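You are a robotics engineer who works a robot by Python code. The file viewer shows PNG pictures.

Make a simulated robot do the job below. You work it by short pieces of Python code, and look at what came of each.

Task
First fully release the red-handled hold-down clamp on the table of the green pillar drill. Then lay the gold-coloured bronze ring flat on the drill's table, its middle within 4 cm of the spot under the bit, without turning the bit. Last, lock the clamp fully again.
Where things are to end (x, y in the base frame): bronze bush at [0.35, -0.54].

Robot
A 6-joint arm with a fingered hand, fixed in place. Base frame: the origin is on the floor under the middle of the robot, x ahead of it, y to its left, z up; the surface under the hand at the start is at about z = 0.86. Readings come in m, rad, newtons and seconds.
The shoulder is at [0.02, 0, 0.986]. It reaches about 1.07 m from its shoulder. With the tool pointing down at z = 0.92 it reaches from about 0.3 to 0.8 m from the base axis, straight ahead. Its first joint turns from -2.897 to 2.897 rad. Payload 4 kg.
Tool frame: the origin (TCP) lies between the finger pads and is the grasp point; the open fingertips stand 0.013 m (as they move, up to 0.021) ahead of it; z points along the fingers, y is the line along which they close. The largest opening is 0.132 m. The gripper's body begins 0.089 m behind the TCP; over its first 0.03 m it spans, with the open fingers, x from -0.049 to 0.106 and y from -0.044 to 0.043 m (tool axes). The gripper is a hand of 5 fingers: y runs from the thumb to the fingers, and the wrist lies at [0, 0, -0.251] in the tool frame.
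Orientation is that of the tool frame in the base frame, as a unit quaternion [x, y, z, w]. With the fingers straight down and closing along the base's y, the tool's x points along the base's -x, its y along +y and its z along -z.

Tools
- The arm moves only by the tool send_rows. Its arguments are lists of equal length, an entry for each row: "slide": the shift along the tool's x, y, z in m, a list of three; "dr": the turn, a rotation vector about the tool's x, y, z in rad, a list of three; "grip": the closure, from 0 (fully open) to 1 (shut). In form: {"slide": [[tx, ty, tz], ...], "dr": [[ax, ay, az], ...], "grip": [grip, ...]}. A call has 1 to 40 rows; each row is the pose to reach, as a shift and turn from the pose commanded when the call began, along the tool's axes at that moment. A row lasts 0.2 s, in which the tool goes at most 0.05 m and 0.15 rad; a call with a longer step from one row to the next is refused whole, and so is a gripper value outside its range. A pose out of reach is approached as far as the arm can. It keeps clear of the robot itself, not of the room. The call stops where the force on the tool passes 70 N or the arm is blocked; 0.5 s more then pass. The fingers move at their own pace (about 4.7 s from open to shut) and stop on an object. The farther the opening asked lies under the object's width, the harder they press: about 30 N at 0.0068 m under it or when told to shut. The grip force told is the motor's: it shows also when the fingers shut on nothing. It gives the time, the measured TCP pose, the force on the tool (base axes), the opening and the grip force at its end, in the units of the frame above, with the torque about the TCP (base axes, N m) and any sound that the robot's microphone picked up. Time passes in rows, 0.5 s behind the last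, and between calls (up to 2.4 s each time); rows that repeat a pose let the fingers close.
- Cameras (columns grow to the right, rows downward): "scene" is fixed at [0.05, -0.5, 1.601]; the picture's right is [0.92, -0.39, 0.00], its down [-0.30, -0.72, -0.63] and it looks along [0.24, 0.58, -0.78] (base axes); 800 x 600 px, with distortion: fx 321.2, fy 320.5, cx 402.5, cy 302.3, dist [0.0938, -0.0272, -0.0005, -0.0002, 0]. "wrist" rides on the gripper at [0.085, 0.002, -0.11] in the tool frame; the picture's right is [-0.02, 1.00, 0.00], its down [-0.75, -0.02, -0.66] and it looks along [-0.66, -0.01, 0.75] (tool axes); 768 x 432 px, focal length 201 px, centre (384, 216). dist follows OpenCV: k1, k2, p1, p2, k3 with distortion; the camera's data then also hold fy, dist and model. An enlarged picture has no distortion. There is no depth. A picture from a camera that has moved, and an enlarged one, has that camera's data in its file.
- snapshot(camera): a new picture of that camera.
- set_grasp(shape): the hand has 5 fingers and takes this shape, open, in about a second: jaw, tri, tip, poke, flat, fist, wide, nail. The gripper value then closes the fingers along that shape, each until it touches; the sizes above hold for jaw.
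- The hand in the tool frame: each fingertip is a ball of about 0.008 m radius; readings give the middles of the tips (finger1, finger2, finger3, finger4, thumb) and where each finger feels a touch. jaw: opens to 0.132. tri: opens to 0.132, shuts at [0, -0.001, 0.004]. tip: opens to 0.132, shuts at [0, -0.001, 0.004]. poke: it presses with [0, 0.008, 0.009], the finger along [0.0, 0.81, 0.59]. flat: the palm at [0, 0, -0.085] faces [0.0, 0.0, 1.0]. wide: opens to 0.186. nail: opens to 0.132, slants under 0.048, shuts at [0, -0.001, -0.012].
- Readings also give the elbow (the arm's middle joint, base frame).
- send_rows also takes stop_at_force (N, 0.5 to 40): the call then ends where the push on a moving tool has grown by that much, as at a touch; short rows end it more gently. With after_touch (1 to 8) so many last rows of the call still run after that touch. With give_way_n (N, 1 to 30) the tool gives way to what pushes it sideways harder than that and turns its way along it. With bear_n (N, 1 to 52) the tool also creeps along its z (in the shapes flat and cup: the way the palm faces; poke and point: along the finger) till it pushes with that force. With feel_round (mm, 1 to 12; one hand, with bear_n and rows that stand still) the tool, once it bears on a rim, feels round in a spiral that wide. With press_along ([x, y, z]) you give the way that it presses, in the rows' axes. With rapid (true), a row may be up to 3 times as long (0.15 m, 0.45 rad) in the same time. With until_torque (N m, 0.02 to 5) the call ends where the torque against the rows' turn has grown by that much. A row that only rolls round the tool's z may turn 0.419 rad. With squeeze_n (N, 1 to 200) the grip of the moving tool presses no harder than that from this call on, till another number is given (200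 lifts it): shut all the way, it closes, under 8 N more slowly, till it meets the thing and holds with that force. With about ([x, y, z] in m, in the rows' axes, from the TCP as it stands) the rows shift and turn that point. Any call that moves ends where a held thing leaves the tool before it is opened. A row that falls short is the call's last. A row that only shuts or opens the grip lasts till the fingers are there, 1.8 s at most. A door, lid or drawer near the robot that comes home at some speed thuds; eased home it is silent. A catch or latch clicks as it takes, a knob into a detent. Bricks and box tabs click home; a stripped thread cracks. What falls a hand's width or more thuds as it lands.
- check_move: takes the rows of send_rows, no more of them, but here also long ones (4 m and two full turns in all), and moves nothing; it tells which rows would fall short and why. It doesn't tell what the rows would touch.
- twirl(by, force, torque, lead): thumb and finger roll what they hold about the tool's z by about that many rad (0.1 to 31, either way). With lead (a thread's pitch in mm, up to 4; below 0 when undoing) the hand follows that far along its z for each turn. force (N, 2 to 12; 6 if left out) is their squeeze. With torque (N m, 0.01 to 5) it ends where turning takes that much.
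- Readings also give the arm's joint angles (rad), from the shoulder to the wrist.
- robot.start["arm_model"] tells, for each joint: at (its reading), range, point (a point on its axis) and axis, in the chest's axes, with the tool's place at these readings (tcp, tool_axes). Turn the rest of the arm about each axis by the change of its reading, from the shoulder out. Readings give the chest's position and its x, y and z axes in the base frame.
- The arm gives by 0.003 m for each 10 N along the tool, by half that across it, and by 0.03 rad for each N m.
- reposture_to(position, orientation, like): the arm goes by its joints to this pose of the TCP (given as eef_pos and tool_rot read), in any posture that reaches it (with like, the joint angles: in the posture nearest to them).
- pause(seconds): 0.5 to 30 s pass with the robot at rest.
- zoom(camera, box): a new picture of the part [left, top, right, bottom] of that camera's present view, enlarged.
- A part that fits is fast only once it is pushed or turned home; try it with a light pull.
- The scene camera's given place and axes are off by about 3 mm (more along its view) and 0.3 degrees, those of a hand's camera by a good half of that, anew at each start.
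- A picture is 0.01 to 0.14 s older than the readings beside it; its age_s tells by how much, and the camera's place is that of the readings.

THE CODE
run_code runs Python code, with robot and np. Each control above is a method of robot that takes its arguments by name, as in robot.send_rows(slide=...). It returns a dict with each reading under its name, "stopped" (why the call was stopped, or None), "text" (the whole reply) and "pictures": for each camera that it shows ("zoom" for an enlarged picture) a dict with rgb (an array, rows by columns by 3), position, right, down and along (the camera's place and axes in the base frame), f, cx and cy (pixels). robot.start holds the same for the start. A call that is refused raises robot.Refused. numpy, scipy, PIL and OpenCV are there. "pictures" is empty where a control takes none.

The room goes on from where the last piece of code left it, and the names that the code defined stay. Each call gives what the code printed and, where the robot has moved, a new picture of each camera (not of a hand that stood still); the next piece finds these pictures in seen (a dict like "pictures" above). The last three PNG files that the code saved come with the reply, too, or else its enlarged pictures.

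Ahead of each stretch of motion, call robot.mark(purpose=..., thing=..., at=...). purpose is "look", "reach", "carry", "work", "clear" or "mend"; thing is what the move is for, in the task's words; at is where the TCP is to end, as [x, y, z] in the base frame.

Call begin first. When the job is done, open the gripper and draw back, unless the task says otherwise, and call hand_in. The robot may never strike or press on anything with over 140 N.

Request:
begin()

```text
The code runs in /workdir/runs/start0.
time_s: 0.0
eef_pos: [0.2673, -0.2676, 1.2858]
tool_rot: [0.001, 1.0, 0.0, 0.0]
wrist_force: [1.1, -0.5, 0.1]
torque: [-0.01, -0.02, -0.02]
finger_gap: 0.1319
finger_force: 0.0
shape: jaw
fingertips: [[0.0344, 0.0735, 0.0056], [0.012, 0.0739, 0.0048], [-0.0117, 0.0741, 0.0048], [-0.0347, 0.074, 0.005], [0.0001, -0.0756, 0.003]]
joint angles: [0.824, -0.049, 0.0, 1.463, -0.002, 1.728, -2.391]
elbow: [0.0333, -0.0102, 1.4401]
chest position: [-0.0005, 0.0005, 0.9862]
chest axes: [[1.0, 0.0, 0.0], [0.0, 1.0, 0.0], [0.0, 0.0, 1.0]]
at 0 s; pictures: scene, wrist
```

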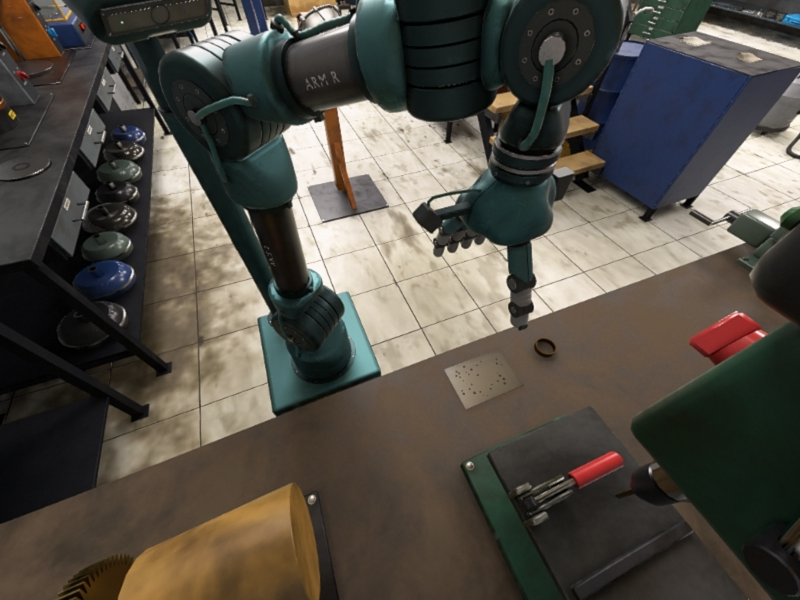

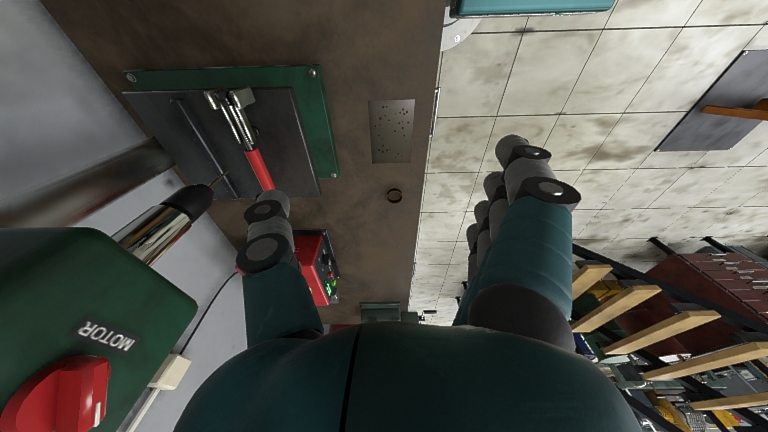

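```python
print({k:v for k,v in robot.start.items() if k not in('pictures','text')})
for k,p in robot.start['pictures'].items():
    print(k,{a:b for a,b in p.items() if a!='rgb'})
from PIL import Image
def sv(p,n): Image.fromarray(p['rgb']).save(n)
z1=robot.zoom(camera='scene',box=[480,420,680,570])['pictures']['zoom']; sv(z1,'z1.png')
z2=robot.zoom(camera='wrist',box=[150,60,350,220])['pictures']['zoom']; sv(z2,'z2.png')
z3=robot.zoom(camera='scene',box=[420,280,800,600])['pictures']['zoom']; sv(z3,'z3.png')
print({a:b for a,b in z1.items() if a!='rgb'},z1['rgb'].shape)
```

```text
{'stopped': None, 'time_s': 0.0, 'eef_pos': [0.2673, -0.2676, 1.2858], 'tool_rot': [0.001, 1.0, 0.0, 0.0], 'wrist_force': [1.1, -0.5, 0.1], 'torque': [-0.01, -0.02, -0.02], 'finger_gap': 0.1319, 'finger_force': 0.0, 'shape': 'jaw', 'fingertips': [[0.0344, 0.0735, 0.0056], [0.012, 0.0739, 0.0048], [-0.0117, 0.0741, 0.0048], [-0.0347, 0.074, 0.005], [0.0001, -0.0756, 0.003]], 'joint angles': [0.824, -0.049, 0.0, 1.463, -0.002, 1.728, -2.391], 'elbow': [0.0333, -0.0102, 1.4401], 'chest position': [-0.0005, 0.0005, 0.9862], 'chest axes': [[1.0, 0.0, 0.0], [0.0, 1.0, 0.0], [0.0, 0.0, 1.0]], 'arm_model': {'at': [0.82327, -0.04852, 0.0, 1.46206, -0.00262, 1.72805, -2.39162], 'range': [[-2.86234, 2.86234], [-1.46608, 2.05949], [0.0, 0.0], [0.03491, 2.56563], [-1.46608, 1.46608], [-2.00713, 2.00713], [-3.00197, 3.00197]], 'point': [[0.02, 0.0, -0.1761], [0.02, 0.0, 0.0], [0.0155, 0.0049, 0.1363], [0.0324, -0.0134, 0.4561], [0.2115, -0.2066, 0.5388], [0.2681, -0.2674, 0.552], [0.2681, -0.2674, 0.482]], 'axis': [[0.0, 0.0, -1.0], [0.7334, 0.6798, 0.0], [0.0, 0.0, 0.0], [0.7334, 0.6798, 0.0], [0.1065, -0.1149, -0.9876], [0.7317, 0.6816, -0.0004], [-0.0002, -0.0003, -1.0]], 'slides': [False, False, False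, False, False, False, False], 'tcp': [0.2681, -0.2675, 0.3006], 'tool_axes': [[-1.0, 0.0, 0.0002], [0.0, 1.0, -0.0003], [-0.0002, -0.0003, -1.0]]}}
scene {'position': array([ 0.05 , -0.5  ,  1.601]), 'right': array([ 0.9226, -0.3857,  0.    ]), 'down': array([-0.3005, -0.719 , -0.6267]), 'along': array([ 0.2417,  0.5782, -0.7792]), 'f': 321.2, 'cx': 402.5, 'cy': 302.3, 'fy': 320.5, 'dist': array([ 0.0938, -0.0272, -0.0005, -0.0002,  0.    ]), 'model': 'radial', 'age_s': 0.084}
wrist {'position': array([ 0.1833, -0.266 ,  1.3967]), 'right': array([ 2.000e-02,  9.998e-01, -3.000e-04]), 'down': array([ 0.7517, -0.0148,  0.6594]), 'along': array([ 0.6592, -0.0135, -0.7518]), 'f': 201.3, 'cx': 384.0, 'cy': 216.0, 'age_s': 0.017}
{'position': array([ 0.05 , -0.5  ,  1.601]), 'right': array([ 0.9226, -0.3857,  0.    ]), 'down': array([-0.3005, -0.719 , -0.6267]), 'along': array([ 0.2417,  0.5782, -0.7792]), 'f': 1344.6, 'cx': -304.5, 'cy': -467.9, 'age_s': 0.084} (602, 800, 3)
at 0 s; pictures: z1.png, z2.png, z3.png
```

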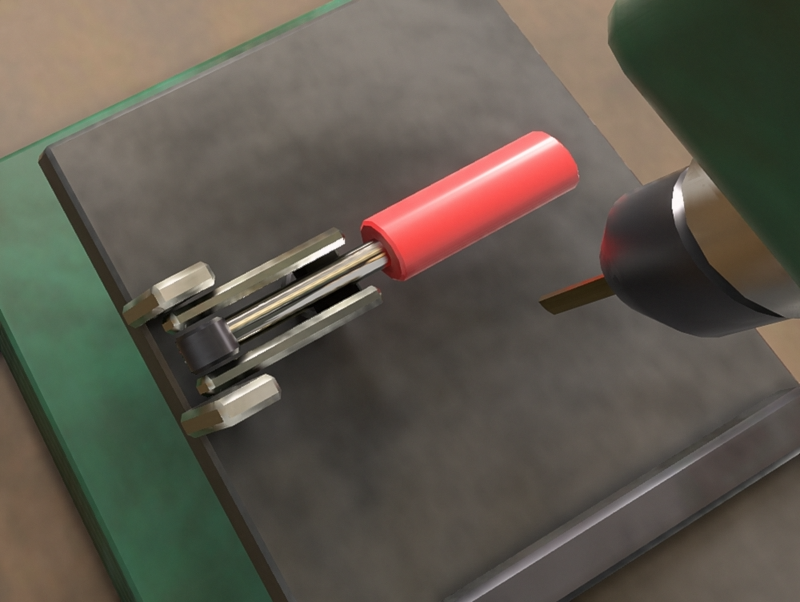

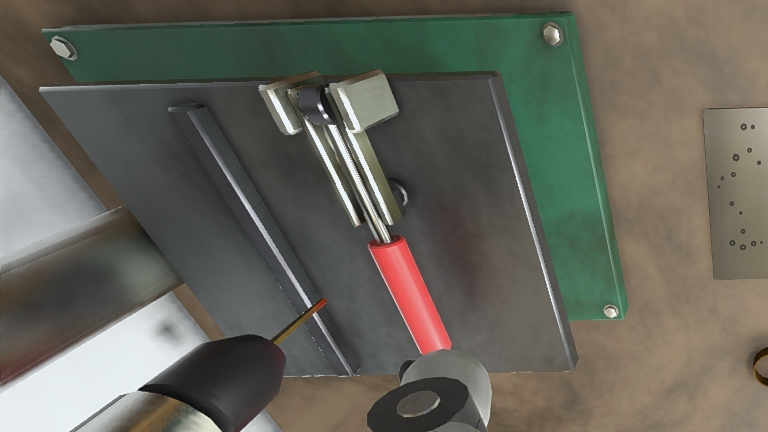

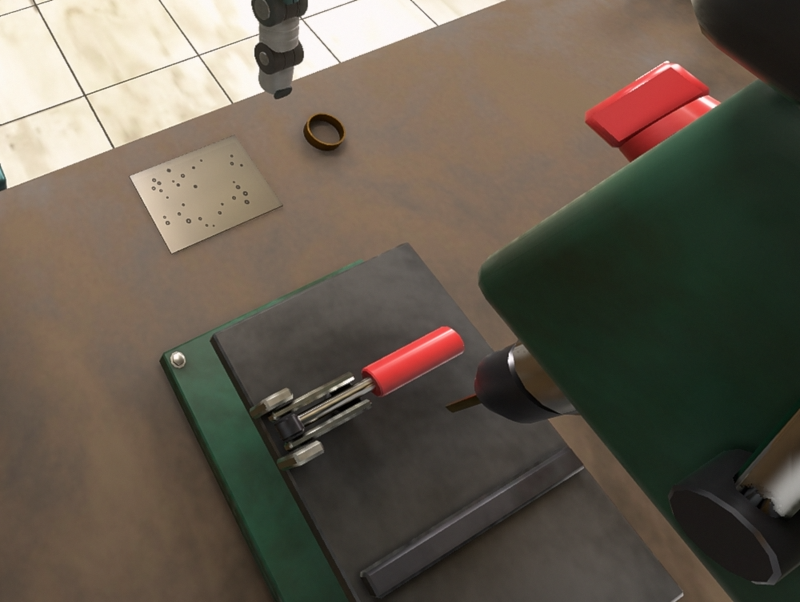

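```python
import cv2
from scipy.spatial.transform import Rotation as Rot
def ray(p,u,v):
    fy=p.get('fy',p['f'])
    x=(u-p['cx'])/p['f']; y=(v-p['cy'])/fy
    if 'dist' in p and p['dist'] is not None:
        K=np.array([[p['f'],0,p['cx']],[0,fy,p['cy']],[0,0,1]])
        x,y=cv2.undistortPoints(np.array([[[u,v]]],float),K,np.array(p['dist'],float))[0,0]
    d=np.array(p['along'])+x*np.array(p['right'])+y*np.array(p['down'])
    return np.array(p['position'],float),d/np.linalg.norm(d)
def tri(*rs):
    A=np.zeros((3,3));b=np.zeros(3)
    for o,d in rs:
        M=np.eye(3)-np.outer(d,d);A+=M;b+=M@o
    X=np.linalg.solve(A,b)
    return X.round(4),[round(float(np.linalg.norm(np.cross(X-o,d))),4) for o,d in rs]
def onz(r,z):
    o,d=r; return (o+d*(z-o[2])/d[2]).round(4)
def proj(p,X):
    v=np.array(X,float)-p['position']; z=v@p['along']; x=v@p['right']/z;y=v@p['down']/z
    if 'dist' in p:
        k1,k2,p1,p2,k3=p['dist'];r2=x*x+y*y;s=1+k1*r2+k2*r2*r2+k3*r2**3
        x,y=x*s+2*p1*x*y+p2*(r2+2*x*x),y*s+p1*(r2+2*y*y)+2*p2*x*y
    return np.array([p['cx']+p['f']*x,p['cy']+p.get('fy',p['f'])*y])
def Z(cam,box,n=None):
    z=robot.zoom(camera=cam,box=box)['pictures']['zoom']
    if n: sv(z,n)
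    return z
S0=robot.start['pictures']['scene'];W0=robot.start['pictures']['wrist']
print('bit tip',tri(ray(z1,545,306),ray(z2,325,301)))
print('handle start',tri(ray(z1,381,250),ray(z2,386,243)))
print('hub',tri(ray(z1,208,343),ray(z2,317,103)))
print('table corner near',tri(ray(z1,49,147),ray(z2,497,74)))
print('table corner far',tri(ray(z3,408,243),ray(z2,573,369)))
print('ring',tri(ray(z3,324,131),ray(W0,394.5,195.5)))
print('bolt',tri(ray(z3,178,359),ray(z2,552,34)))
print('plate',tri(ray(z3,172,252),ray(z2,704,108)))
z4=Z('scene',[500,455,600,535],'z4.png'); z5=Z('wrist',[190,80,300,160],'z5.png'); z6=Z('scene',[515,325,575,370],'z6.png')
```

```text
bit tip (array([ 0.3461, -0.5359,  1.0868]), [0.0019, 0.0019])
handle start (array([ 0.322 , -0.5013,  1.0559]), [0.0018, 0.0018])
hub (array([ 0.2433, -0.5012,  1.0593]), [0.0003, 0.0003])
table corner near (array([ 0.2403, -0.4179,  1.0122]), [0.0013, 0.0013])
table corner far (array([ 0.4535, -0.42  ,  1.0158]), [0.0009, 0.0009])
ring (array([ 0.551 , -0.2407,  0.8808]), [0.0, 0.0])
bolt (array([ 0.2296, -0.41  ,  0.9065]), [0.0006, 0.0006])
plate (array([ 0.287 , -0.3038,  0.8771]), [0.0006, 0.0006])
at 0 s; pictures: z4.png, z5.png, z6.png
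```

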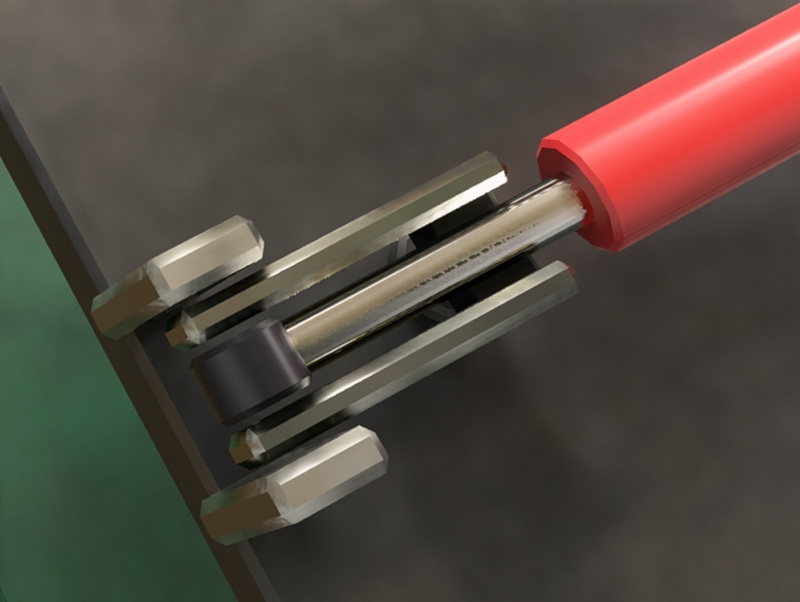

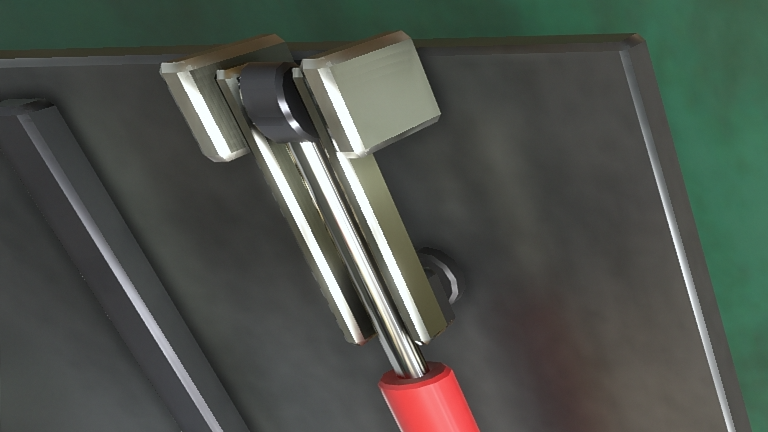

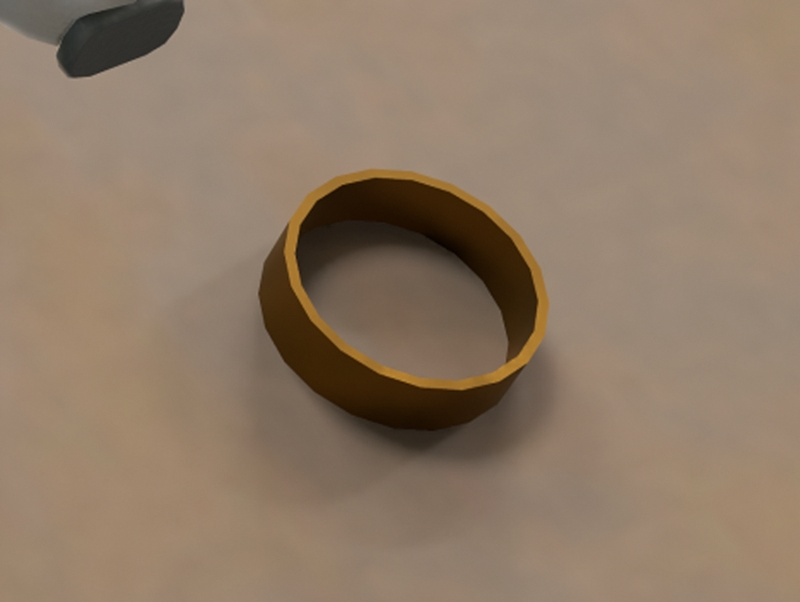

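```python
z7=Z('wrist',[364,178,428,214],'z7.png'); z8=Z('wrist',[0,150,300,432],'z8.png'); z9=Z('scene',[600,180,800,600],'z9.png')
print(z7['rgb'].shape,z8['rgb'].shape,z9['rgb'].shape)
```

```text
(432, 768, 3) (432, 768, 3) (602, 800, 3)
at 0 s; pictures: z7.png, z8.png, z9.png
```

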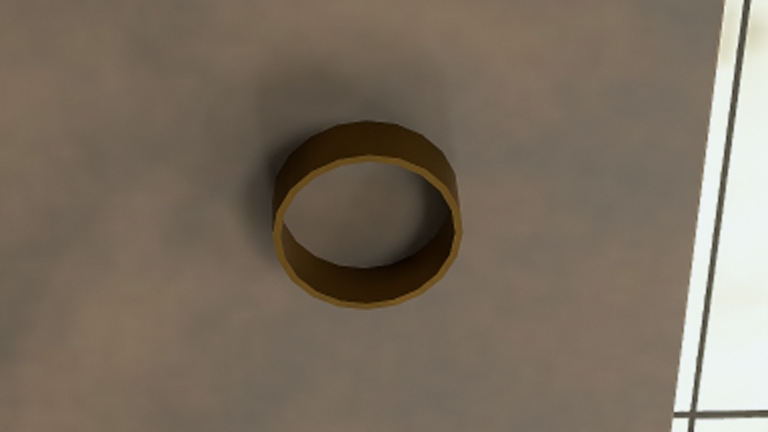

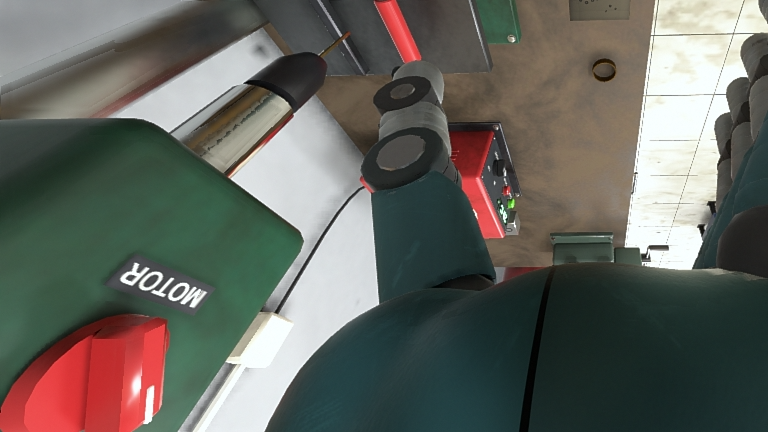

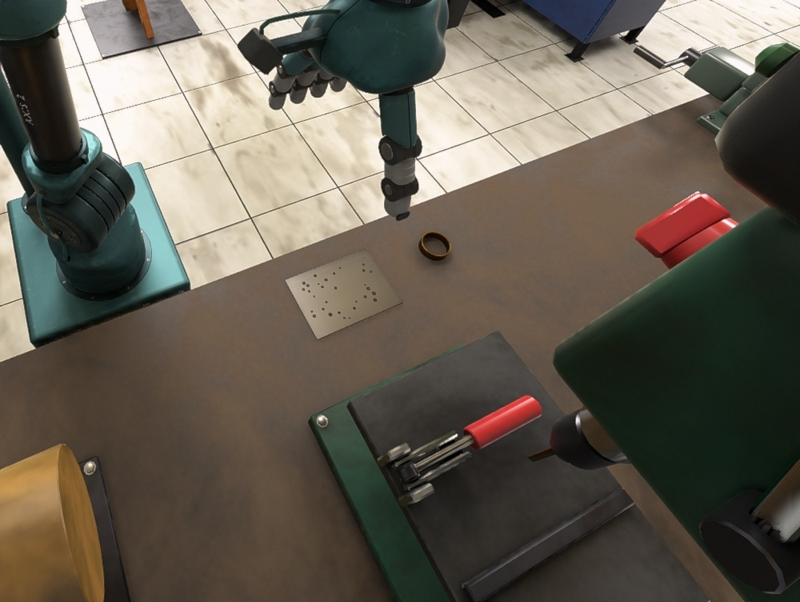

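```python
print('ring top c',tri(ray(z6,417,279),ray(z7,368,232)))
for zt in (0.885,0.89):
  print(zt,[onz(ray(z7,*q),zt) for q in [(273,232),(463,232),(368,155),(368,309)]])
  print([onz(ray(z6,*q),zt) for q in [(285,250),(549,305),(385,169),(450,390)]])
for zb in (0.86,0.865,0.87,0.875): print(zb,onz(ray(z7,368,121),zb))
print('head corner near',tri(ray(z3,480,275),ray(z8,150,120)))
print('chuck bottom',tri(ray(z1,610,285),ray(z2,275,341)))
for z in (1.2,1.22,1.24,1.26): print(z,onz(ray(z8,303,238),z),onz(ray(z8,150,120),z),onz(ray(z3,480,275),z))
print('handle end', [onz(ray(z1,*q),1.057) for q in [(556,158),(535,133),(578,180),(362,225),(402,280)]])
print('hub',tri(ray(z4,251,372),ray(z5,278,100)))
print('cheek+ top', tri(ray(z4,158,283),ray(z5,312,65)),tri(ray(z4,255,235),ray(z5,352,153)))
print('cheek- top', tri(ray(z4,283,492),ray(z5,172,68)),tri(ray(z4,378,447),ray(z5,225,158)))
print('cheek+ bottom', tri(ray(z4,95,305),ray(z5,405,32)))
print('arm+ end', tri(ray(z4,500,168),ray(z5,424,341)),'arm- end',tri(ray(z4,570,278),ray(z5,357,342)))
print('rod/handle',tri(ray(z4,575,198),ray(z5,415,378)))
print('fence',tri(ray(z3,367,578),ray(z2,185,107)), [onz(ray(z3,*q),1.014) for q in [(360,570),(567,447)]])
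print('pad',onz(ray(z5,440,275),1.016),onz(ray(z5,462,282),1.016),onz(ray(z4,415,275),1.016))
print('motor knob',tri(ray(S0,722,333),ray(W0,90,395)))
```

```text
ring top c (array([ 0.5541, -0.2404,  0.885 ]), [0.0008, 0.0008])
0.885 [array([ 0.5545, -0.265 ,  0.885 ]), array([ 0.5555, -0.2155,  0.885 ]), array([ 0.531 , -0.2406,  0.885 ]), array([ 0.5804, -0.2399,  0.885 ])]
[array([ 0.5337, -0.2255,  0.885 ]), array([ 0.5726, -0.255 ,  0.885 ]), array([ 0.5632, -0.2178,  0.885 ]), array([ 0.5433, -0.2628,  0.885 ])]
0.89 [array([ 0.5509, -0.265 ,  0.89  ]), array([ 0.5519, -0.216 ,  0.89  ]), array([ 0.5276, -0.2409,  0.89  ]), array([ 0.5765, -0.2402,  0.89  ])]
[array([ 0.5304, -0.2274,  0.89  ]), array([ 0.569 , -0.2567,  0.89  ]), array([ 0.5596, -0.2198,  0.89  ]), array([ 0.5399, -0.2644,  0.89  ])]
0.86 [ 0.5372 -0.2396  0.86  ]
0.865 [ 0.5339 -0.2398  0.865 ]
0.87 [ 0.5306 -0.2401  0.87  ]
0.875 [ 0.5273 -0.2403  0.875 ]
head corner near (array([ 0.2858, -0.4835,  1.2889]), [0.0001, 0.0001])
chuck bottom (array([ 0.3438, -0.536 ,  1.1337]), [0.0034, 0.0034])
1.2 [ 0.601  -0.6711  1.2   ] [ 0.3706 -0.6631  1.2   ] [ 0.3528 -0.4789  1.2   ]
1.22 [ 0.5586 -0.6299  1.22  ] [ 0.3515 -0.6227  1.22  ] [ 0.3377 -0.4799  1.22  ]
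1.24 [ 0.5161 -0.5887  1.24  ] [ 0.3325 -0.5824  1.24  ] [ 0.3226 -0.481   1.24  ]
1.26 [ 0.4736 -0.5476  1.26  ] [ 0.3134 -0.542   1.26  ] [ 0.3075 -0.482   1.26  ]
handle end [array([ 0.4016, -0.5017,  1.057 ]), array([ 0.401 , -0.4917,  1.057 ]), array([ 0.4034, -0.5108,  1.057 ]), array([ 0.3186, -0.4919,  1.057 ]), array([ 0.3198, -0.5118,  1.057 ])]
hub (array([ 0.2436, -0.5018,  1.0582]), [0.0007, 0.0007])
cheek+ top (array([ 0.2341, -0.4832,  1.0655]), [0.0011, 0.0011]) (array([ 0.2555, -0.4835,  1.0651]), [0.0007, 0.0007])
cheek- top (array([ 0.2343, -0.5193,  1.0673]), [0.0005, 0.0005]) (array([ 0.2562, -0.5205,  1.0633]), [0.0009, 0.0009])
cheek+ bottom (array([ 0.2338, -0.4801,  1.0229]), [0.0003, 0.0003])
arm+ end (array([ 0.3101, -0.492 ,  1.0577]), [0.0013, 0.0013]) arm- end (array([ 0.3094, -0.5124,  1.0587]), [0.0014, 0.0014])
rod/handle (array([ 0.3222, -0.5019,  1.0549]), [0.002, 0.002])
fence (array([ 0.2473, -0.5965,  1.0348]), [0.0013, 0.0013]) [array([ 0.2515, -0.5943,  1.014 ]), array([ 0.4517, -0.5972,  1.014 ])]
pad [ 0.3048 -0.5047  1.016 ] [ 0.3072 -0.4982  1.016 ] [ 0.2993 -0.5005  1.016 ]
motor knob (array([ 0.348 , -0.4573,  1.3735]), [0.0028, 0.0028])
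at 0 s; pictures: none, as the robot has not moved
```

```python
def raydist_vert(r,xy):
    o,d=r; t=((np.array(xy)-o[:2])@d[:2])/(d[:2]@d[:2]); P=o+t*d
    return round(float(np.cross(d[:2]/np.linalg.norm(d[:2]),P[:2]-xy)),4),P.round(4)
for q in [(540,299),(551,315),(603,274),(613,294),(615,200),(640,187),(685,166),(695,158),(660,325),(720,337),(780,320),(798,316)]:
    print(q,raydist_vert(ray(z1,*q),np.array([0.346,-0.536])))
for q in [(325,301),(275,341),(245,335),(205,343),(140,388),(285,385),(262,412),(70,425)]:
    print('w',q,raydist_vert(ray(z2,*q),np.array([0.346,-0.536])))
h1=Z('scene',[395,150,595,340],'h1.png'); h2=Z('wrist',[200,120,600,345],'h2.png')
am=robot.start['arm_model']
q0=np.array(am['at']);PT=np.array(am['point']);AX=np.array(am['axis']);RG=np.array(am['range'])
CH=np.array(robot.start['chest position'])
def fk(q,allp=False):
    R=np.eye(3);t=np.zeros(3);pts=[]
    for i in range(7):
        pts.append(R@PT[i]+t+CH)
        if i==2: continue
        Ri=Rot.from_rotvec(AX[i]/np.linalg.norm(AX[i])*(q[i]-q0[i])).as_matrix()
        t=R@(PT[i]-Ri@PT[i])+t;R=R@Ri
    p=R@np.array(am['tcp'])+t+CH; Rt=R@np.array(am['tool_axes']).T
    return (p,Rt,pts) if allp else (p,Rt)
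from scipy.optimize import least_squares
idx=[0,1,3,4,5,6]
def ik(p,R,qi):
    def f(x):
        q=np.zeros(7);q[idx]=x;a,b=fk(q)
        return np.r_[a-p,0.3*Rot.from_matrix(b@R.T).as_rotvec()]
    s=least_squares(f,np.clip(np.array(qi)[idx],RG[idx,0]+1e-3,RG[idx,1]-1e-3),bounds=(RG[idx,0],RG[idx,1]))
    q=np.zeros(7);q[idx]=s.x
    return q,np.linalg.norm(s.fun)
print(fk(q0))
```

```text
(540, 299) (0.0022, array([ 0.3463, -0.5338,  1.0828]))
(551, 315) (-0.0028, array([ 0.3456, -0.5388,  1.0836]))
(603, 274) (0.0026, array([ 0.3463, -0.5334,  1.1239]))
(613, 294) (-0.003, array([ 0.3456, -0.539 ,  1.1226]))
(615, 200) (0.0185, array([ 0.3471, -0.5175,  1.1531]))
(640, 187) (0.0189, array([ 0.3471, -0.5172,  1.1676]))
(685, 166) (0.019, array([ 0.3471, -0.517 ,  1.1911]))
(695, 158) (0.0197, array([ 0.3471, -0.5163,  1.1971]))
(660, 325) (-0.0137, array([ 0.3437, -0.5495,  1.1364]))
(720, 337) (-0.0202, array([ 0.3422, -0.5558,  1.1599]))
(780, 320) (-0.02, array([ 0.3423, -0.5557,  1.1872]))
(798, 316) (-0.0202, array([ 0.3422, -0.5558,  1.1946]))
w (325, 301) (0.0015, array([ 0.3472, -0.5352,  1.0886]))
w (275, 341) (0.0006, array([ 0.3465, -0.5357,  1.1358]))
w (245, 335) (-0.0102, array([ 0.3371, -0.541 ,  1.1442]))
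w (205, 343) (-0.0178, array([ 0.3302, -0.5443,  1.1626]))
w (140, 388) (-0.0187, array([ 0.3295, -0.5447,  1.2009]))
w (285, 385) (0.0191, array([ 0.3617, -0.5252,  1.157 ]))
w (262, 412) (0.0207, array([ 0.363 , -0.5242,  1.1787]))
w (70, 425) (-0.0225, array([ 0.3259, -0.5462,  1.2302]))
(array([ 0.2676, -0.267 ,  1.2868]), array([[-1.e+00,  0.e+00, -2.e-04],
       [ 0.e+00,  1.e+00, -3.e-04],
       [ 2.e-04, -3.e-04, -1.e+00]]))
at 0 s; pictures: h1.png, h2.png
```

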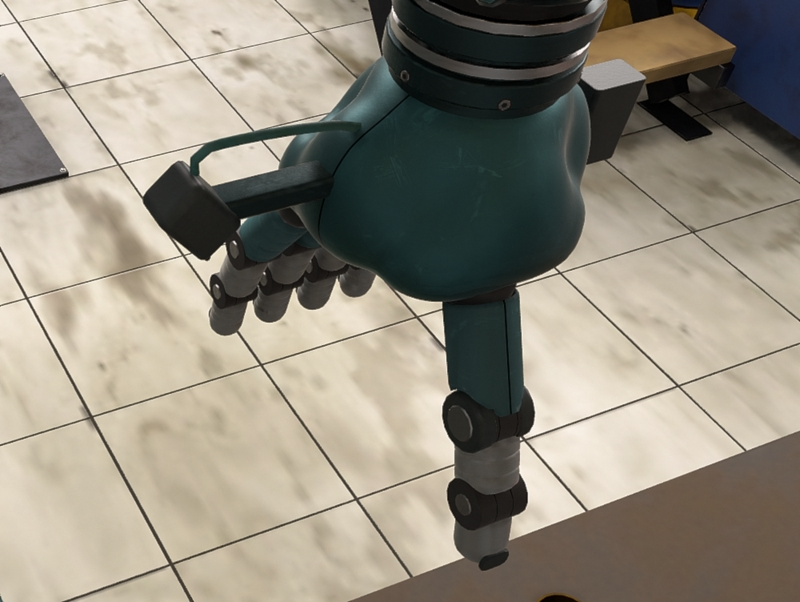

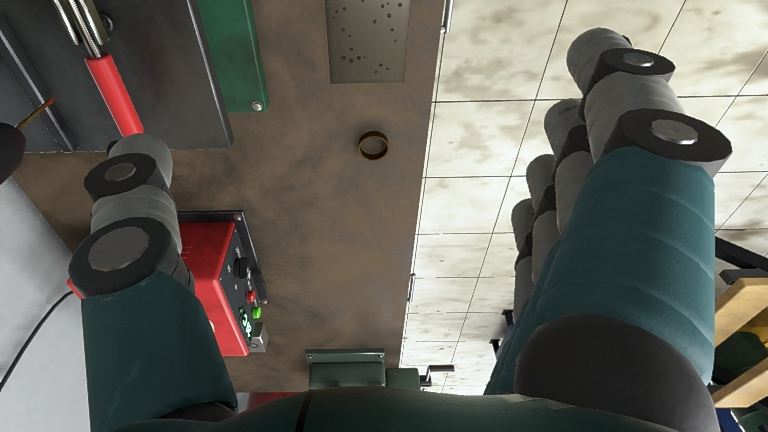

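```python
P0=np.array(robot.start['eef_pos']);R0=Rot.from_quat(robot.start['tool_rot']).as_matrix()
def totool(X,P=P0,R=R0): return (R.T@(np.array(X)-P)).round(4)
print('thumb pip',totool(tri(ray(h1,459,420),ray(h2,118,248))[0]))
print('thumb dip',totool(tri(ray(h1,462,503),ray(h2,120,172))[0]))
print('f1 pip',totool(tri(ray(h1,235,249),ray(h2,674,131))[0]))
print('f1 dip',totool(tri(ray(h1,218,290),ray(h2,638,59))[0]))
def Rx(a): return Rot.from_rotvec([a,0,0]).as_matrix()
def Ry(a): return Rot.from_rotvec([0,a,0]).as_matrix()
def Rz(a): return Rot.from_rotvec([0,0,a]).as_matrix()
H=np.array([0.2436,-0.5015,1.058])
d2=np.deg2rad
def clamp_pose(th,r,tilt,sgn,back=0.006,yaw=0):
    # sgn=+1: fingers on top (tool y up)
    z=np.array([0,-np.cos(tilt),-np.sin(tilt)]); y=sgn*np.array([0,-np.sin(tilt),np.cos(tilt)]); x=np.cross(y,z)
    R=np.c_[x,y,z]@Ry(yaw); M=Ry(-th)
    return H+M@(np.array([r,0,0])-back*R[:,2]),M@R
rng=np.random.default_rng(0)
for sgn in (1,-1):
  for tilt in (0,20):
    print('sgn',sgn,'tilt',tilt)
    q=q0.copy()
    p,R=clamp_pose(0,0.135,d2(tilt),sgn)
    sols=[]
    for k in range(12):
        qq,e=ik(p,R,rng.uniform(RG[:,0],RG[:,1]))
        if e<1e-4 and not any(np.allclose(qq,s,atol=1e-2) for s in sols): sols.append(qq)
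    for s in sols:
        q=s
        for th in (0,30,60,90,120):
            p,R=clamp_pose(d2(th),0.135,d2(tilt),sgn)
            q,e=ik(p,R,q); print('  ',th,q.round(2),round(e,4),'elbow',fk(q,True)[2][3].round(2))
        print()
```

```text
thumb pip [ 0.0127 -0.0568 -0.0503]
thumb dip [ 0.0113 -0.071  -0.0194]
f1 pip [ 0.0184  0.0962 -0.013 ]
f1 dip [ 0.038   0.0771 -0.0097]
sgn 1 tilt 0
   0 [ 0.4   0.66  0.    2.21  1.46 -0.39  1.28] 0.0 elbow [ 0.31 -0.12  1.32]
   30 [ 0.42  0.49  0.    2.2   1.38 -0.38  1.61] 0.0 elbow [ 0.25 -0.1   1.37]
   60 [ 0.48  0.32  0.    2.27  1.3  -0.41  2.01] 0.0 elbow [ 0.18 -0.08  1.4 ]
   90 [ 0.59  0.19  0.    2.38  1.23 -0.49  2.48] 0.0 elbow [ 0.12 -0.07  1.43]
   120 [ 0.75  0.12  0.    2.51  1.13 -0.63  3.  ] 0.0063 elbow [ 0.09 -0.06  1.43]

sgn 1 tilt 20
   0 [ 0.46  0.42  0.    2.11  1.02 -0.15  0.84] 0.0 elbow [ 0.22 -0.1   1.38]
   30 [ 0.56  0.22  0.    2.19  0.82 -0.29  1.16] 0.0 elbow [ 0.14 -0.07  1.42]
   60 [ 0.74  0.06  0.    2.31  0.61 -0.52  1.51] 0.0 elbow [ 0.07 -0.05  1.44]
   90 [ 0.99 -0.    0.    2.46  0.36 -0.86  1.85] 0.0 elbow [ 0.04 -0.03  1.44]
   120 [ 1.27  0.08  0.    2.57 -0.01 -1.24  2.06] 0.0132 elbow [ 0.04 -0.07  1.44]

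sgn -1 tilt 0
   0 [ 0.4   0.66  0.    2.21  1.46 -0.39 -1.86] 0.0 elbow [ 0.31 -0.12  1.32]
   30 [ 0.42  0.49  0.    2.2   1.38 -0.38 -1.53] 0.0 elbow [ 0.25 -0.1   1.37]
   60 [ 0.48  0.32  0.    2.27  1.3  -0.41 -1.13] 0.0 elbow [ 0.18 -0.08  1.4 ]
   90 [ 0.59  0.19  0.    2.38  1.23 -0.49 -0.66] 0.0 elbow [ 0.12 -0.07  1.43]
   120 [ 0.73  0.15  0.    2.53  1.19 -0.64 -0.06] 0.0 elbow [ 0.1  -0.07  1.43]

sgn -1 tilt 20
   0 [ 0.46  0.42  0.    2.11  1.02 -0.15 -2.3 ] 0.0 elbow [ 0.22 -0.1   1.38]
   30 [ 0.56  0.22  0.    2.19  0.82 -0.29 -1.98] 0.0 elbow [ 0.14 -0.07  1.42]
   60 [ 0.74  0.06  0.    2.32  0.61 -0.52 -1.64] 0.0 elbow [ 0.07 -0.05  1.44]
   90 [ 0.99 -0.    0.    2.46  0.36 -0.86 -1.29] 0.0 elbow [ 0.04 -0.03  1.44]
   120 [ 1.27  0.08  0.    2.57 -0.01 -1.24 -1.08] 0.0132 elbow [ 0.04 -0.07  1.44]
at 0 s; pictures: none, as the robot has not moved
```

```python
from scipy.spatial.transform import Slerp
st={'P':P0.copy(),'R':R0.copy(),'g':0.0,'last':robot.start}
def meas(r=None):
    r=r or st['last']; return np.array(r['eef_pos']),Rot.from_quat(r['tool_rot']).as_matrix()
def rows(poses):
    P,R=st['P'],st['R']
    return dict(slide=[(R.T@(p-P)).tolist() for p,_,_ in poses],dr=[Rot.from_matrix(R.T@r).as_rotvec().tolist() for _,r,_ in poses],grip=[float(g) for _,_,g in poses])
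def send(poses,**kw):
    r=robot.send_rows(**rows(poses),**kw); st['last']=r
    st['g']=poses[-1][2]
    if r['stopped']: st['P'],st['R']=meas(r)
    else: st['P'],st['R']=np.array(poses[-1][0]),poses[-1][1]
    print(r['text']); return r
def check(poses): print(robot.check_move(**rows(poses))['text'])
def ease(s): return s*s*(3-2*s)
def line(p1,R1,g,n,p0=None,Ra=None,via=None,e=ease):
    p0=st['P'] if p0 is None else p0; Ra=st['R'] if Ra is None else Ra
    sl=Slerp([0,1],Rot.from_matrix([Ra,R1])); out=[]
    from math import comb
    C=[np.array(p0)]+[np.array(v) for v in (via or [])]+[np.array(p1)];m=len(C)-1
    for i in range(1,n+1):
        s=min(1,max(0,e(i/n)))
        out.append((sum(comb(m,k)*s**k*(1-s)**(m-k)*C[k] for k in range(m+1)),sl(s).as_matrix(),g))
    return out
TILT=d2(20);RG_=0.117
pg,Rg=clamp_pose(0,RG_,TILT,-1,back=0.006)
pre=pg-0.045*Rg[:,2]
path=line(pre,Rg,0.70,18)
check(path)
robot.mark(purpose='reach',thing='red handle of the hold-down clamp',at=pg.tolist())
r=send(path)
print(pre,Rot.from_matrix(Rg).as_quat())
a1=Z('scene',[460,350,700,540],'a1.png'); a2=Z('wrist',[234,60,534,260],'a2.png')
```

```text
would fall short: row 5, 6, 7, 8, 9, 10, 11, 12, 13, 14, 15, 16, 17, 18 (row 5: joint 4 at its end (1 is at the shoulder); short by 0.021 m and 0.087 rad; another posture of the arm reaches the last pose)
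fingertips at the last pose, as now bent (base frame): [[0.327, -0.433, 1.005], [0.35, -0.433, 1.005], [0.374, -0.433, 1.005], [0.397, -0.433, 1.005], [0.362, -0.482, 1.146]]
time_s: 2.0
eef_pos: [0.2802, -0.2903, 1.2619]
tool_rot: [0.002, 0.997, -0.072, -0.002]
wrist_force: [0.6, -0.8, 0.1]
torque: [-0.02, 0.0, 0.04]
finger_gap: 0.0453
finger_force: 0.1
shape: jaw
fingertips: [[0.0351, 0.0279, 0.005], [0.011, 0.0285, 0.0046], [-0.0115, 0.0279, 0.005], [-0.0353, 0.0281, 0.0048], [0.0001, -0.0362, 0.0033]]
joint angles: [1.004, 0.087, 0.0, 1.356, -1.45, 1.653, -1.126]
elbow: [0.0617, -0.0694, 1.4352]
out of reach, approached as far as the arm can: row 5 (row 5: joint 4 at its end (1 is at the shoulder); short by 0.021 m and 0.087 rad)
joints allow a turn about the tool's z of: [4.189, -1.745]
chest position: [-0.0005, 0.0005, 0.9862]
chest axes: [[1.0, 0.0, 0.0], [0.0, 1.0, 0.0], [0.0, 0.0, 1.0]]
[ 0.3606     -0.45357568  1.07544303] [ 0.          0.81915204 -0.57357644  0.        ]
at 2 s; pictures: scene, wrist, a1.png, a2.png
```

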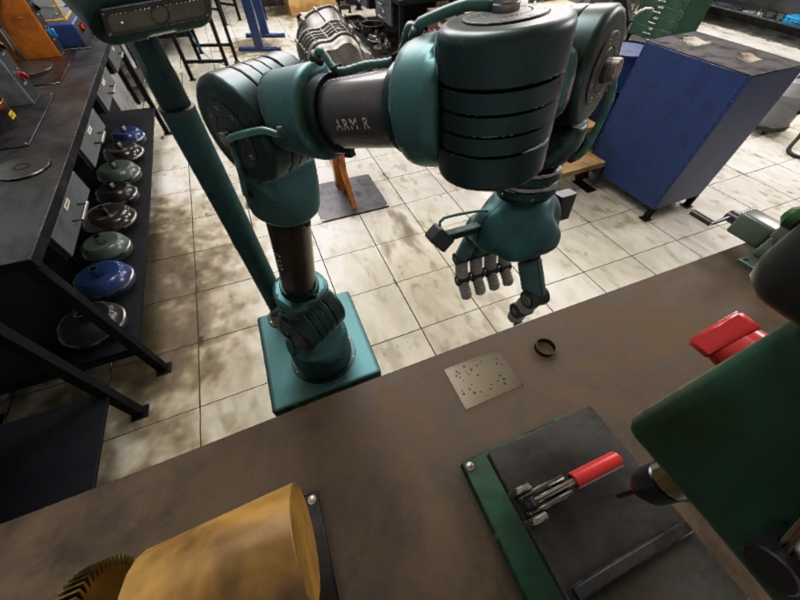

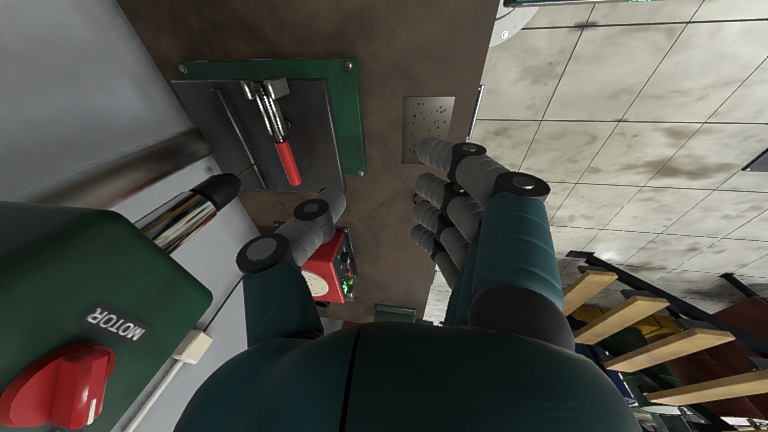

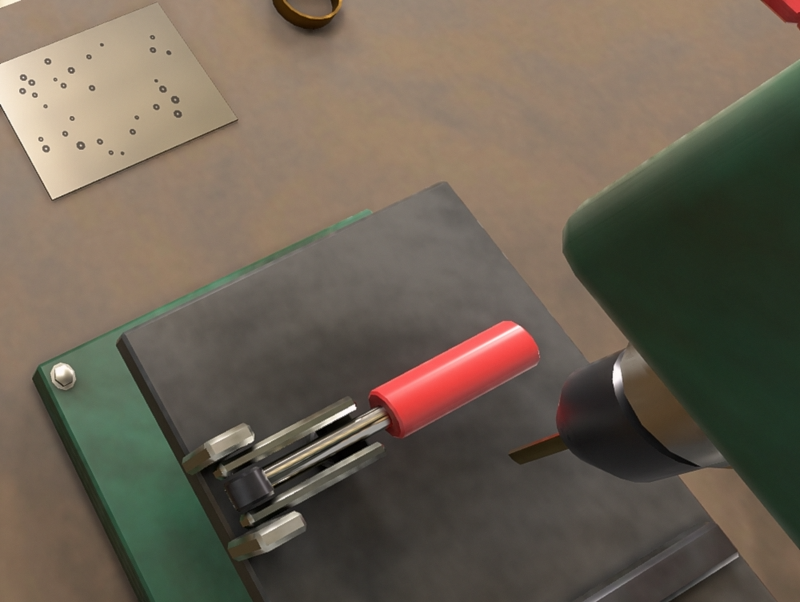

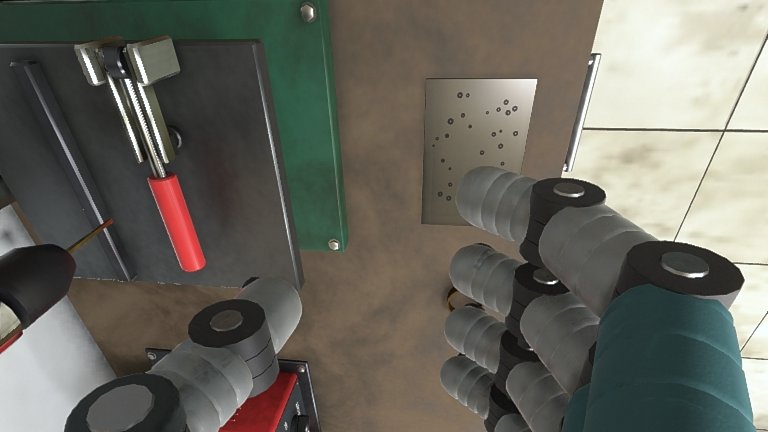

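```python
print(r['stopped'])
st['P'],st['R']=meas()
Pm,Rm=meas()
def ontoolx(rr,x,P,R):
    o,d=rr;o=R.T@(o-P);d=R.T@d;return (o+d*(x-o[0])/d[0]).round(4)
W=seen['wrist']
print('f1 pip',ontoolx(ray(a2,685,264),0.047,Pm,Rm),'dip',ontoolx(ray(a2,568,189),0.046,Pm,Rm), 'rim',ontoolx(ray(a2,743,272),0.046,Pm,Rm),ontoolx(ray(a2,605,194),0.045,Pm,Rm))
print('th pip',ontoolx(ray(a2,120,404),0.0127,Pm,Rm),'dip',ontoolx(ray(a2,226,320),0.0113,Pm,Rm))
print('handle end',tri(ray(z1,556,158),ray(a2,193,264)),'start',tri(ray(z1,381,250),ray(a2,162,178)),'hub',tri(ray(z4,251,372),ray(a2,117,62)),'bit',tri(ray(z1,545,306),ray(a2,112,221)))
print('corner',tri(ray(z1,49,147),ray(a2,259,42)),tri(ray(a1,446,181),ray(a2,300,289)))
qc=np.array(r['joint angles'])
for tl in (20,25,30):
    pg,Rg=clamp_pose(0,RG_,d2(tl),-1,back=0.005); 
    q=np.array([0.46,0.42,0,2.11,1.02,-0.15,-2.3])
    for th in (0,45,90,100,110,120):
        p,R=clamp_pose(d2(th),RG_,d2(tl),-1); q,e=ik(p,R,q); print(tl,th,q.round(2),round(e,4))
```

```text
None
f1 pip [ 0.047   0.0477 -0.0516] dip [ 0.046   0.0398 -0.019 ] rim [ 0.046   0.0567 -0.0527] [ 0.045   0.0478 -0.0197]
th pip [ 0.0127 -0.0582 -0.0498] dip [ 0.0113 -0.0438 -0.0193]
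handle end (array([ 0.4029, -0.5017,  1.0552]), [0.0001, 0.0001]) start (array([ 0.322 , -0.5013,  1.0552]), [0.0015, 0.0015]) hub (array([ 0.2432, -0.5018,  1.0587]), [0.0004, 0.0004]) bit (array([ 0.3459, -0.5359,  1.0859]), [0.0013, 0.0013])
corner (array([ 0.2396, -0.418 ,  1.0137]), [0.0015, 0.0015]) (array([ 0.453 , -0.4195,  1.0148]), [0.0006, 0.0006])
20 0 [ 0.49  0.4   0.    2.16  1.01 -0.18 -2.29] 0.0
20 45 [ 0.66  0.14  0.    2.29  0.71 -0.44 -1.79] 0.0
20 90 [ 0.97  0.04  0.    2.49  0.42 -0.92 -1.23] 0.0
20 100 [ 1.03  0.06  0.    2.54  0.4  -1.06 -1.06] 0.0
20 110 [ 1.12  0.09  0.    2.57  0.3  -1.18 -0.98] 0.0056
20 120 [ 1.26  0.13  0.    2.57 -0.01 -1.29 -1.08] 0.018
25 0 [ 0.51  0.36  0.    2.12  0.92 -0.09 -2.38] 0.0
25 45 [ 0.74  0.09  0.    2.28  0.53 -0.39 -1.92] 0.0
25 90 [ 1.19  0.02  0.    2.49 -0.1  -0.94 -1.65] 0.0
25 100 [ 1.36  0.08  0.    2.55 -0.49 -1.08 -1.83] 0.0
25 110 [ 1.45  0.14  0.    2.57 -0.74 -1.16 -1.92] 0.014
25 120 [ 1.16  0.2   0.    2.57  0.38 -1.4  -0.72] 0.0249
30 0 [ 0.54  0.33  0.    2.08  0.83  0.   -2.46] 0.0
30 45 [ 0.83  0.05  0.    2.26  0.35 -0.33 -2.04] 0.0
30 90 [ 1.4   0.06  0.    2.49 -0.58 -0.89 -2.05] 0.0
30 100 [ 1.56  0.19  0.    2.57 -1.1  -0.99 -2.39] 0.0009
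30 110 [ 1.63  0.28  0.    2.57 -1.35 -1.01 -2.5 ] 0.0219
30 120 [ 1.65  0.33  0.    2.57 -1.47 -1.03 -2.46] 0.0438
at 2 s; pictures: none, as the robot has not moved
```

```python
H=np.array([0.2435,-0.5016,1.0565])
def send(poses,**kw):
    c=robot.check_move(**rows(poses))['text']
    if 'would fall short' in c:
        print('NOT SENT:',c); return None
    r=robot.send_rows(**rows(poses),**kw); st['last']=r
    st['g']=poses[-1][2]
    if r['stopped'] or 'out of reach' in r['text']: st['P'],st['R']=meas(r)
    else: st['P'],st['R']=np.array(poses[-1][0]),poses[-1][1]
    print('\n'.join(l for l in r['text'].split('\n') if not l.startswith('chest')),'| stopped:',r['stopped']); return r
TILT=d2(18)
pg,Rg=clamp_pose(0,RG_,TILT,-1,back=0.004)
pre=pg-0.07*Rg[:,2]-0.012*Rg[:,1]
qp,e=ik(pre,Rg,[0.46,0.42,0,2.11,1.02,-0.15,-2.3]);print(pre,qp,e)
for s in np.linspace(0,1,11):
    p,R,pts=fk(qc+(qp-qc)*s,True); print(round(s,1),p.round(3),R[:,2].round(2),'j5',pts[4].round(2),'wrist',pts[5].round(2))
```

```text
[ 0.3605     -0.43493002  1.09077994] [ 0.32794506  0.32277411  0.          2.23759264  1.12835627 -0.08645665
 -2.22393202] 1.5297853090163317e-12
0.0 [ 0.279 -0.291  1.263] [-0.01 -0.14 -0.99] j5 [ 0.2  -0.29  1.51] wrist [ 0.28 -0.25  1.51]
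0.1 [ 0.341 -0.268  1.229] [ 0.1   0.01 -1.  ] j5 [ 0.23 -0.29  1.48] wrist [ 0.32 -0.27  1.48]
0.2 [ 0.397 -0.259  1.196] [ 0.2   0.09 -0.98] j5 [ 0.26 -0.29  1.45] wrist [ 0.35 -0.28  1.44]
0.3 [ 0.444 -0.265  1.159] [ 0.29  0.09 -0.95] j5 [ 0.29 -0.28  1.41] wrist [ 0.37 -0.29  1.4 ]
0.4 [ 0.474 -0.284  1.118] [ 0.34  0.01 -0.94] j5 [ 0.31 -0.26  1.38] wrist [ 0.39 -0.29  1.35]
0.5 [ 0.484 -0.311  1.077] [ 0.34 -0.12 -0.93] j5 [ 0.33 -0.24  1.35] wrist [ 0.4  -0.28  1.31]
0.6 [ 0.475 -0.344  1.041] [ 0.29 -0.29 -0.91] j5 [ 0.35 -0.22  1.31] wrist [ 0.4  -0.27  1.27]
0.7 [ 0.449 -0.377  1.02 ] [ 0.2  -0.48 -0.85] j5 [ 0.36 -0.2   1.28] wrist [ 0.4  -0.26  1.23]
0.8 [ 0.414 -0.407  1.02 ] [ 0.1  -0.67 -0.73] j5 [ 0.37 -0.17  1.25] wrist [ 0.39 -0.24  1.2 ]
0.9 [ 0.381 -0.428  1.045] [ 0.02 -0.84 -0.55] j5 [ 0.37 -0.15  1.22] wrist [ 0.38 -0.22  1.18]
1.0 [ 0.36  -0.435  1.091] [ 0.   -0.95 -0.31] j5 [ 0.37 -0.12  1.2 ] wrist [ 0.36 -0.2   1.17]
at 2 s; pictures: none, as the robot has not moved
```

```python
def wristpath(qa,qb,pa,pb,n,g,via=None,Ra=None,Rb=None,verbose=True):
    from math import comb
    C=[np.array(pa)]+[np.array(v) for v in (via or [])]+[np.array(pb)];m=len(C)-1
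    out=[];q=qa.copy();prev=(pa,fk(qa)[1])
    for i in range(1,n+1):
        s=ease(i/n); p=sum(comb(m,k)*s**k*(1-s)**(m-k)*C[k] for k in range(m+1))
        w=qa[4:]+(qb[4:]-qa[4:])*s
        def f(x): return fk(np.r_[x[0],x[1],0,x[2],w])[0]-p
        x=least_squares(f,q[[0,1,3]]).x; q=np.r_[x[0],x[1],0,x[2],w]
        _,R,pts=fk(q,True); out.append((p,R,g))
        if verbose: print(i,p.round(3),R[:,2].round(2),q.round(2),'step',round(np.linalg.norm(p-prev[0]),3),round(Rot.from_matrix(R@prev[1].T).magnitude(),3),'j5',pts[4].round(2))
        prev=(p,R)
    return out
path=wristpath(qc,qp,st['P'],pre,18,0.70,via=[[0.35,-0.34,1.15]])
check(path)
```

```text
1 [ 0.281 -0.291  1.26 ] [ 0.   -0.13 -0.99] [ 1.01  0.09  0.    1.36 -1.43  1.64 -1.14] step 0.003 0.026 j5 [ 0.2  -0.29  1.51]
2 [ 0.285 -0.294  1.254] [ 0.03 -0.09 -1.  ] [ 1.03  0.09  0.    1.38 -1.36  1.59 -1.16] step 0.007 0.073 j5 [ 0.2 -0.3  1.5]
3 [ 0.29  -0.298  1.246] [ 0.08 -0.05 -1.  ] [ 1.06  0.08  0.    1.43 -1.26  1.52 -1.21] step 0.011 0.111 j5 [ 0.19 -0.3   1.49]
4 [ 0.297 -0.304  1.234] [ 0.14 -0.01 -0.99] [ 1.09  0.06  0.    1.49 -1.12  1.43 -1.26] step 0.014 0.136 j5 [ 0.18 -0.3   1.48]
5 [ 0.304 -0.311  1.222] [ 0.22 -0.   -0.97] [ 1.12  0.04  0.    1.57 -0.96  1.32 -1.33] step 0.017 0.145 j5 [ 0.17 -0.3   1.47]
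6 [ 0.312 -0.319  1.207] [ 0.3  -0.03 -0.95] [ 1.12 -0.    0.    1.67 -0.78  1.2  -1.41] step 0.018 0.139 j5 [ 0.16 -0.28  1.45]
7 [ 0.32  -0.329  1.193] [ 0.35 -0.1  -0.93] [ 1.09 -0.04  0.    1.77 -0.58  1.07 -1.49] step 0.019 0.124 j5 [ 0.16 -0.26  1.44]
8 [ 0.328 -0.34   1.178] [ 0.38 -0.2  -0.9 ] [ 1.02 -0.07  0.    1.87 -0.37  0.93 -1.58] step 0.02 0.113 j5 [ 0.17 -0.24  1.42]
9 [ 0.335 -0.351  1.163] [ 0.38 -0.31 -0.87] [ 0.93 -0.09  0.    1.95 -0.16  0.78 -1.67] step 0.02 0.117 j5 [ 0.18 -0.22  1.41]
10 [ 0.341 -0.364  1.149] [ 0.35 -0.43 -0.83] [ 0.82 -0.09  0.    2.01  0.05  0.64 -1.77] step 0.02 0.135 j5 [ 0.2  -0.19  1.39]
11 [ 0.347 -0.376  1.137] [ 0.3  -0.54 -0.78] [ 0.7  -0.07  0.    2.07  0.26  0.5  -1.85] step 0.019 0.158 j5 [ 0.23 -0.18  1.37]
12 [ 0.351 -0.389  1.125] [ 0.23 -0.65 -0.72] [ 0.58 -0.03  0.    2.11  0.46  0.36 -1.94] step 0.018 0.181 j5 [ 0.26 -0.16  1.34]
13 [ 0.354 -0.401  1.115] [ 0.17 -0.75 -0.64] [ 0.49  0.04  0.    2.15  0.64  0.24 -2.02] step 0.016 0.197 j5 [ 0.29 -0.14  1.32]
14 [ 0.357 -0.412  1.107] [ 0.1  -0.83 -0.55] [ 0.42  0.11  0.    2.18  0.8   0.13 -2.09] step 0.014 0.202 j5 [ 0.32 -0.13  1.28]
15 [ 0.359 -0.421  1.1  ] [ 0.05 -0.89 -0.46] [ 0.37  0.19  0.    2.2   0.94  0.04 -2.14] step 0.012 0.19 j5 [ 0.34 -0.12  1.25]
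16 [ 0.36  -0.428  1.095] [ 0.02 -0.92 -0.38] [ 0.34  0.26  0.    2.22  1.04 -0.03 -2.19] step 0.009 0.158 j5 [ 0.35 -0.12  1.22]
17 [ 0.36  -0.433  1.092] [ 0.01 -0.94 -0.33] [ 0.33  0.31  0.    2.23  1.11 -0.07 -2.21] step 0.006 0.106 j5 [ 0.36 -0.12  1.21]
18 [ 0.36  -0.435  1.091] [-0.   -0.95 -0.31] [ 0.33  0.32  0.    2.24  1.13 -0.09 -2.22] step 0.002 0.038 j5 [ 0.37 -0.12  1.2 ]
every row is in reach
fingertips at the last pose, as now bent (base frame): [[0.325, -0.431, 1.063], [0.348, -0.431, 1.063], [0.372, -0.431, 1.063], [0.395, -0.431, 1.063], [0.361, -0.449, 1.124]]
at 2 s; pictures: scene, wrist
```

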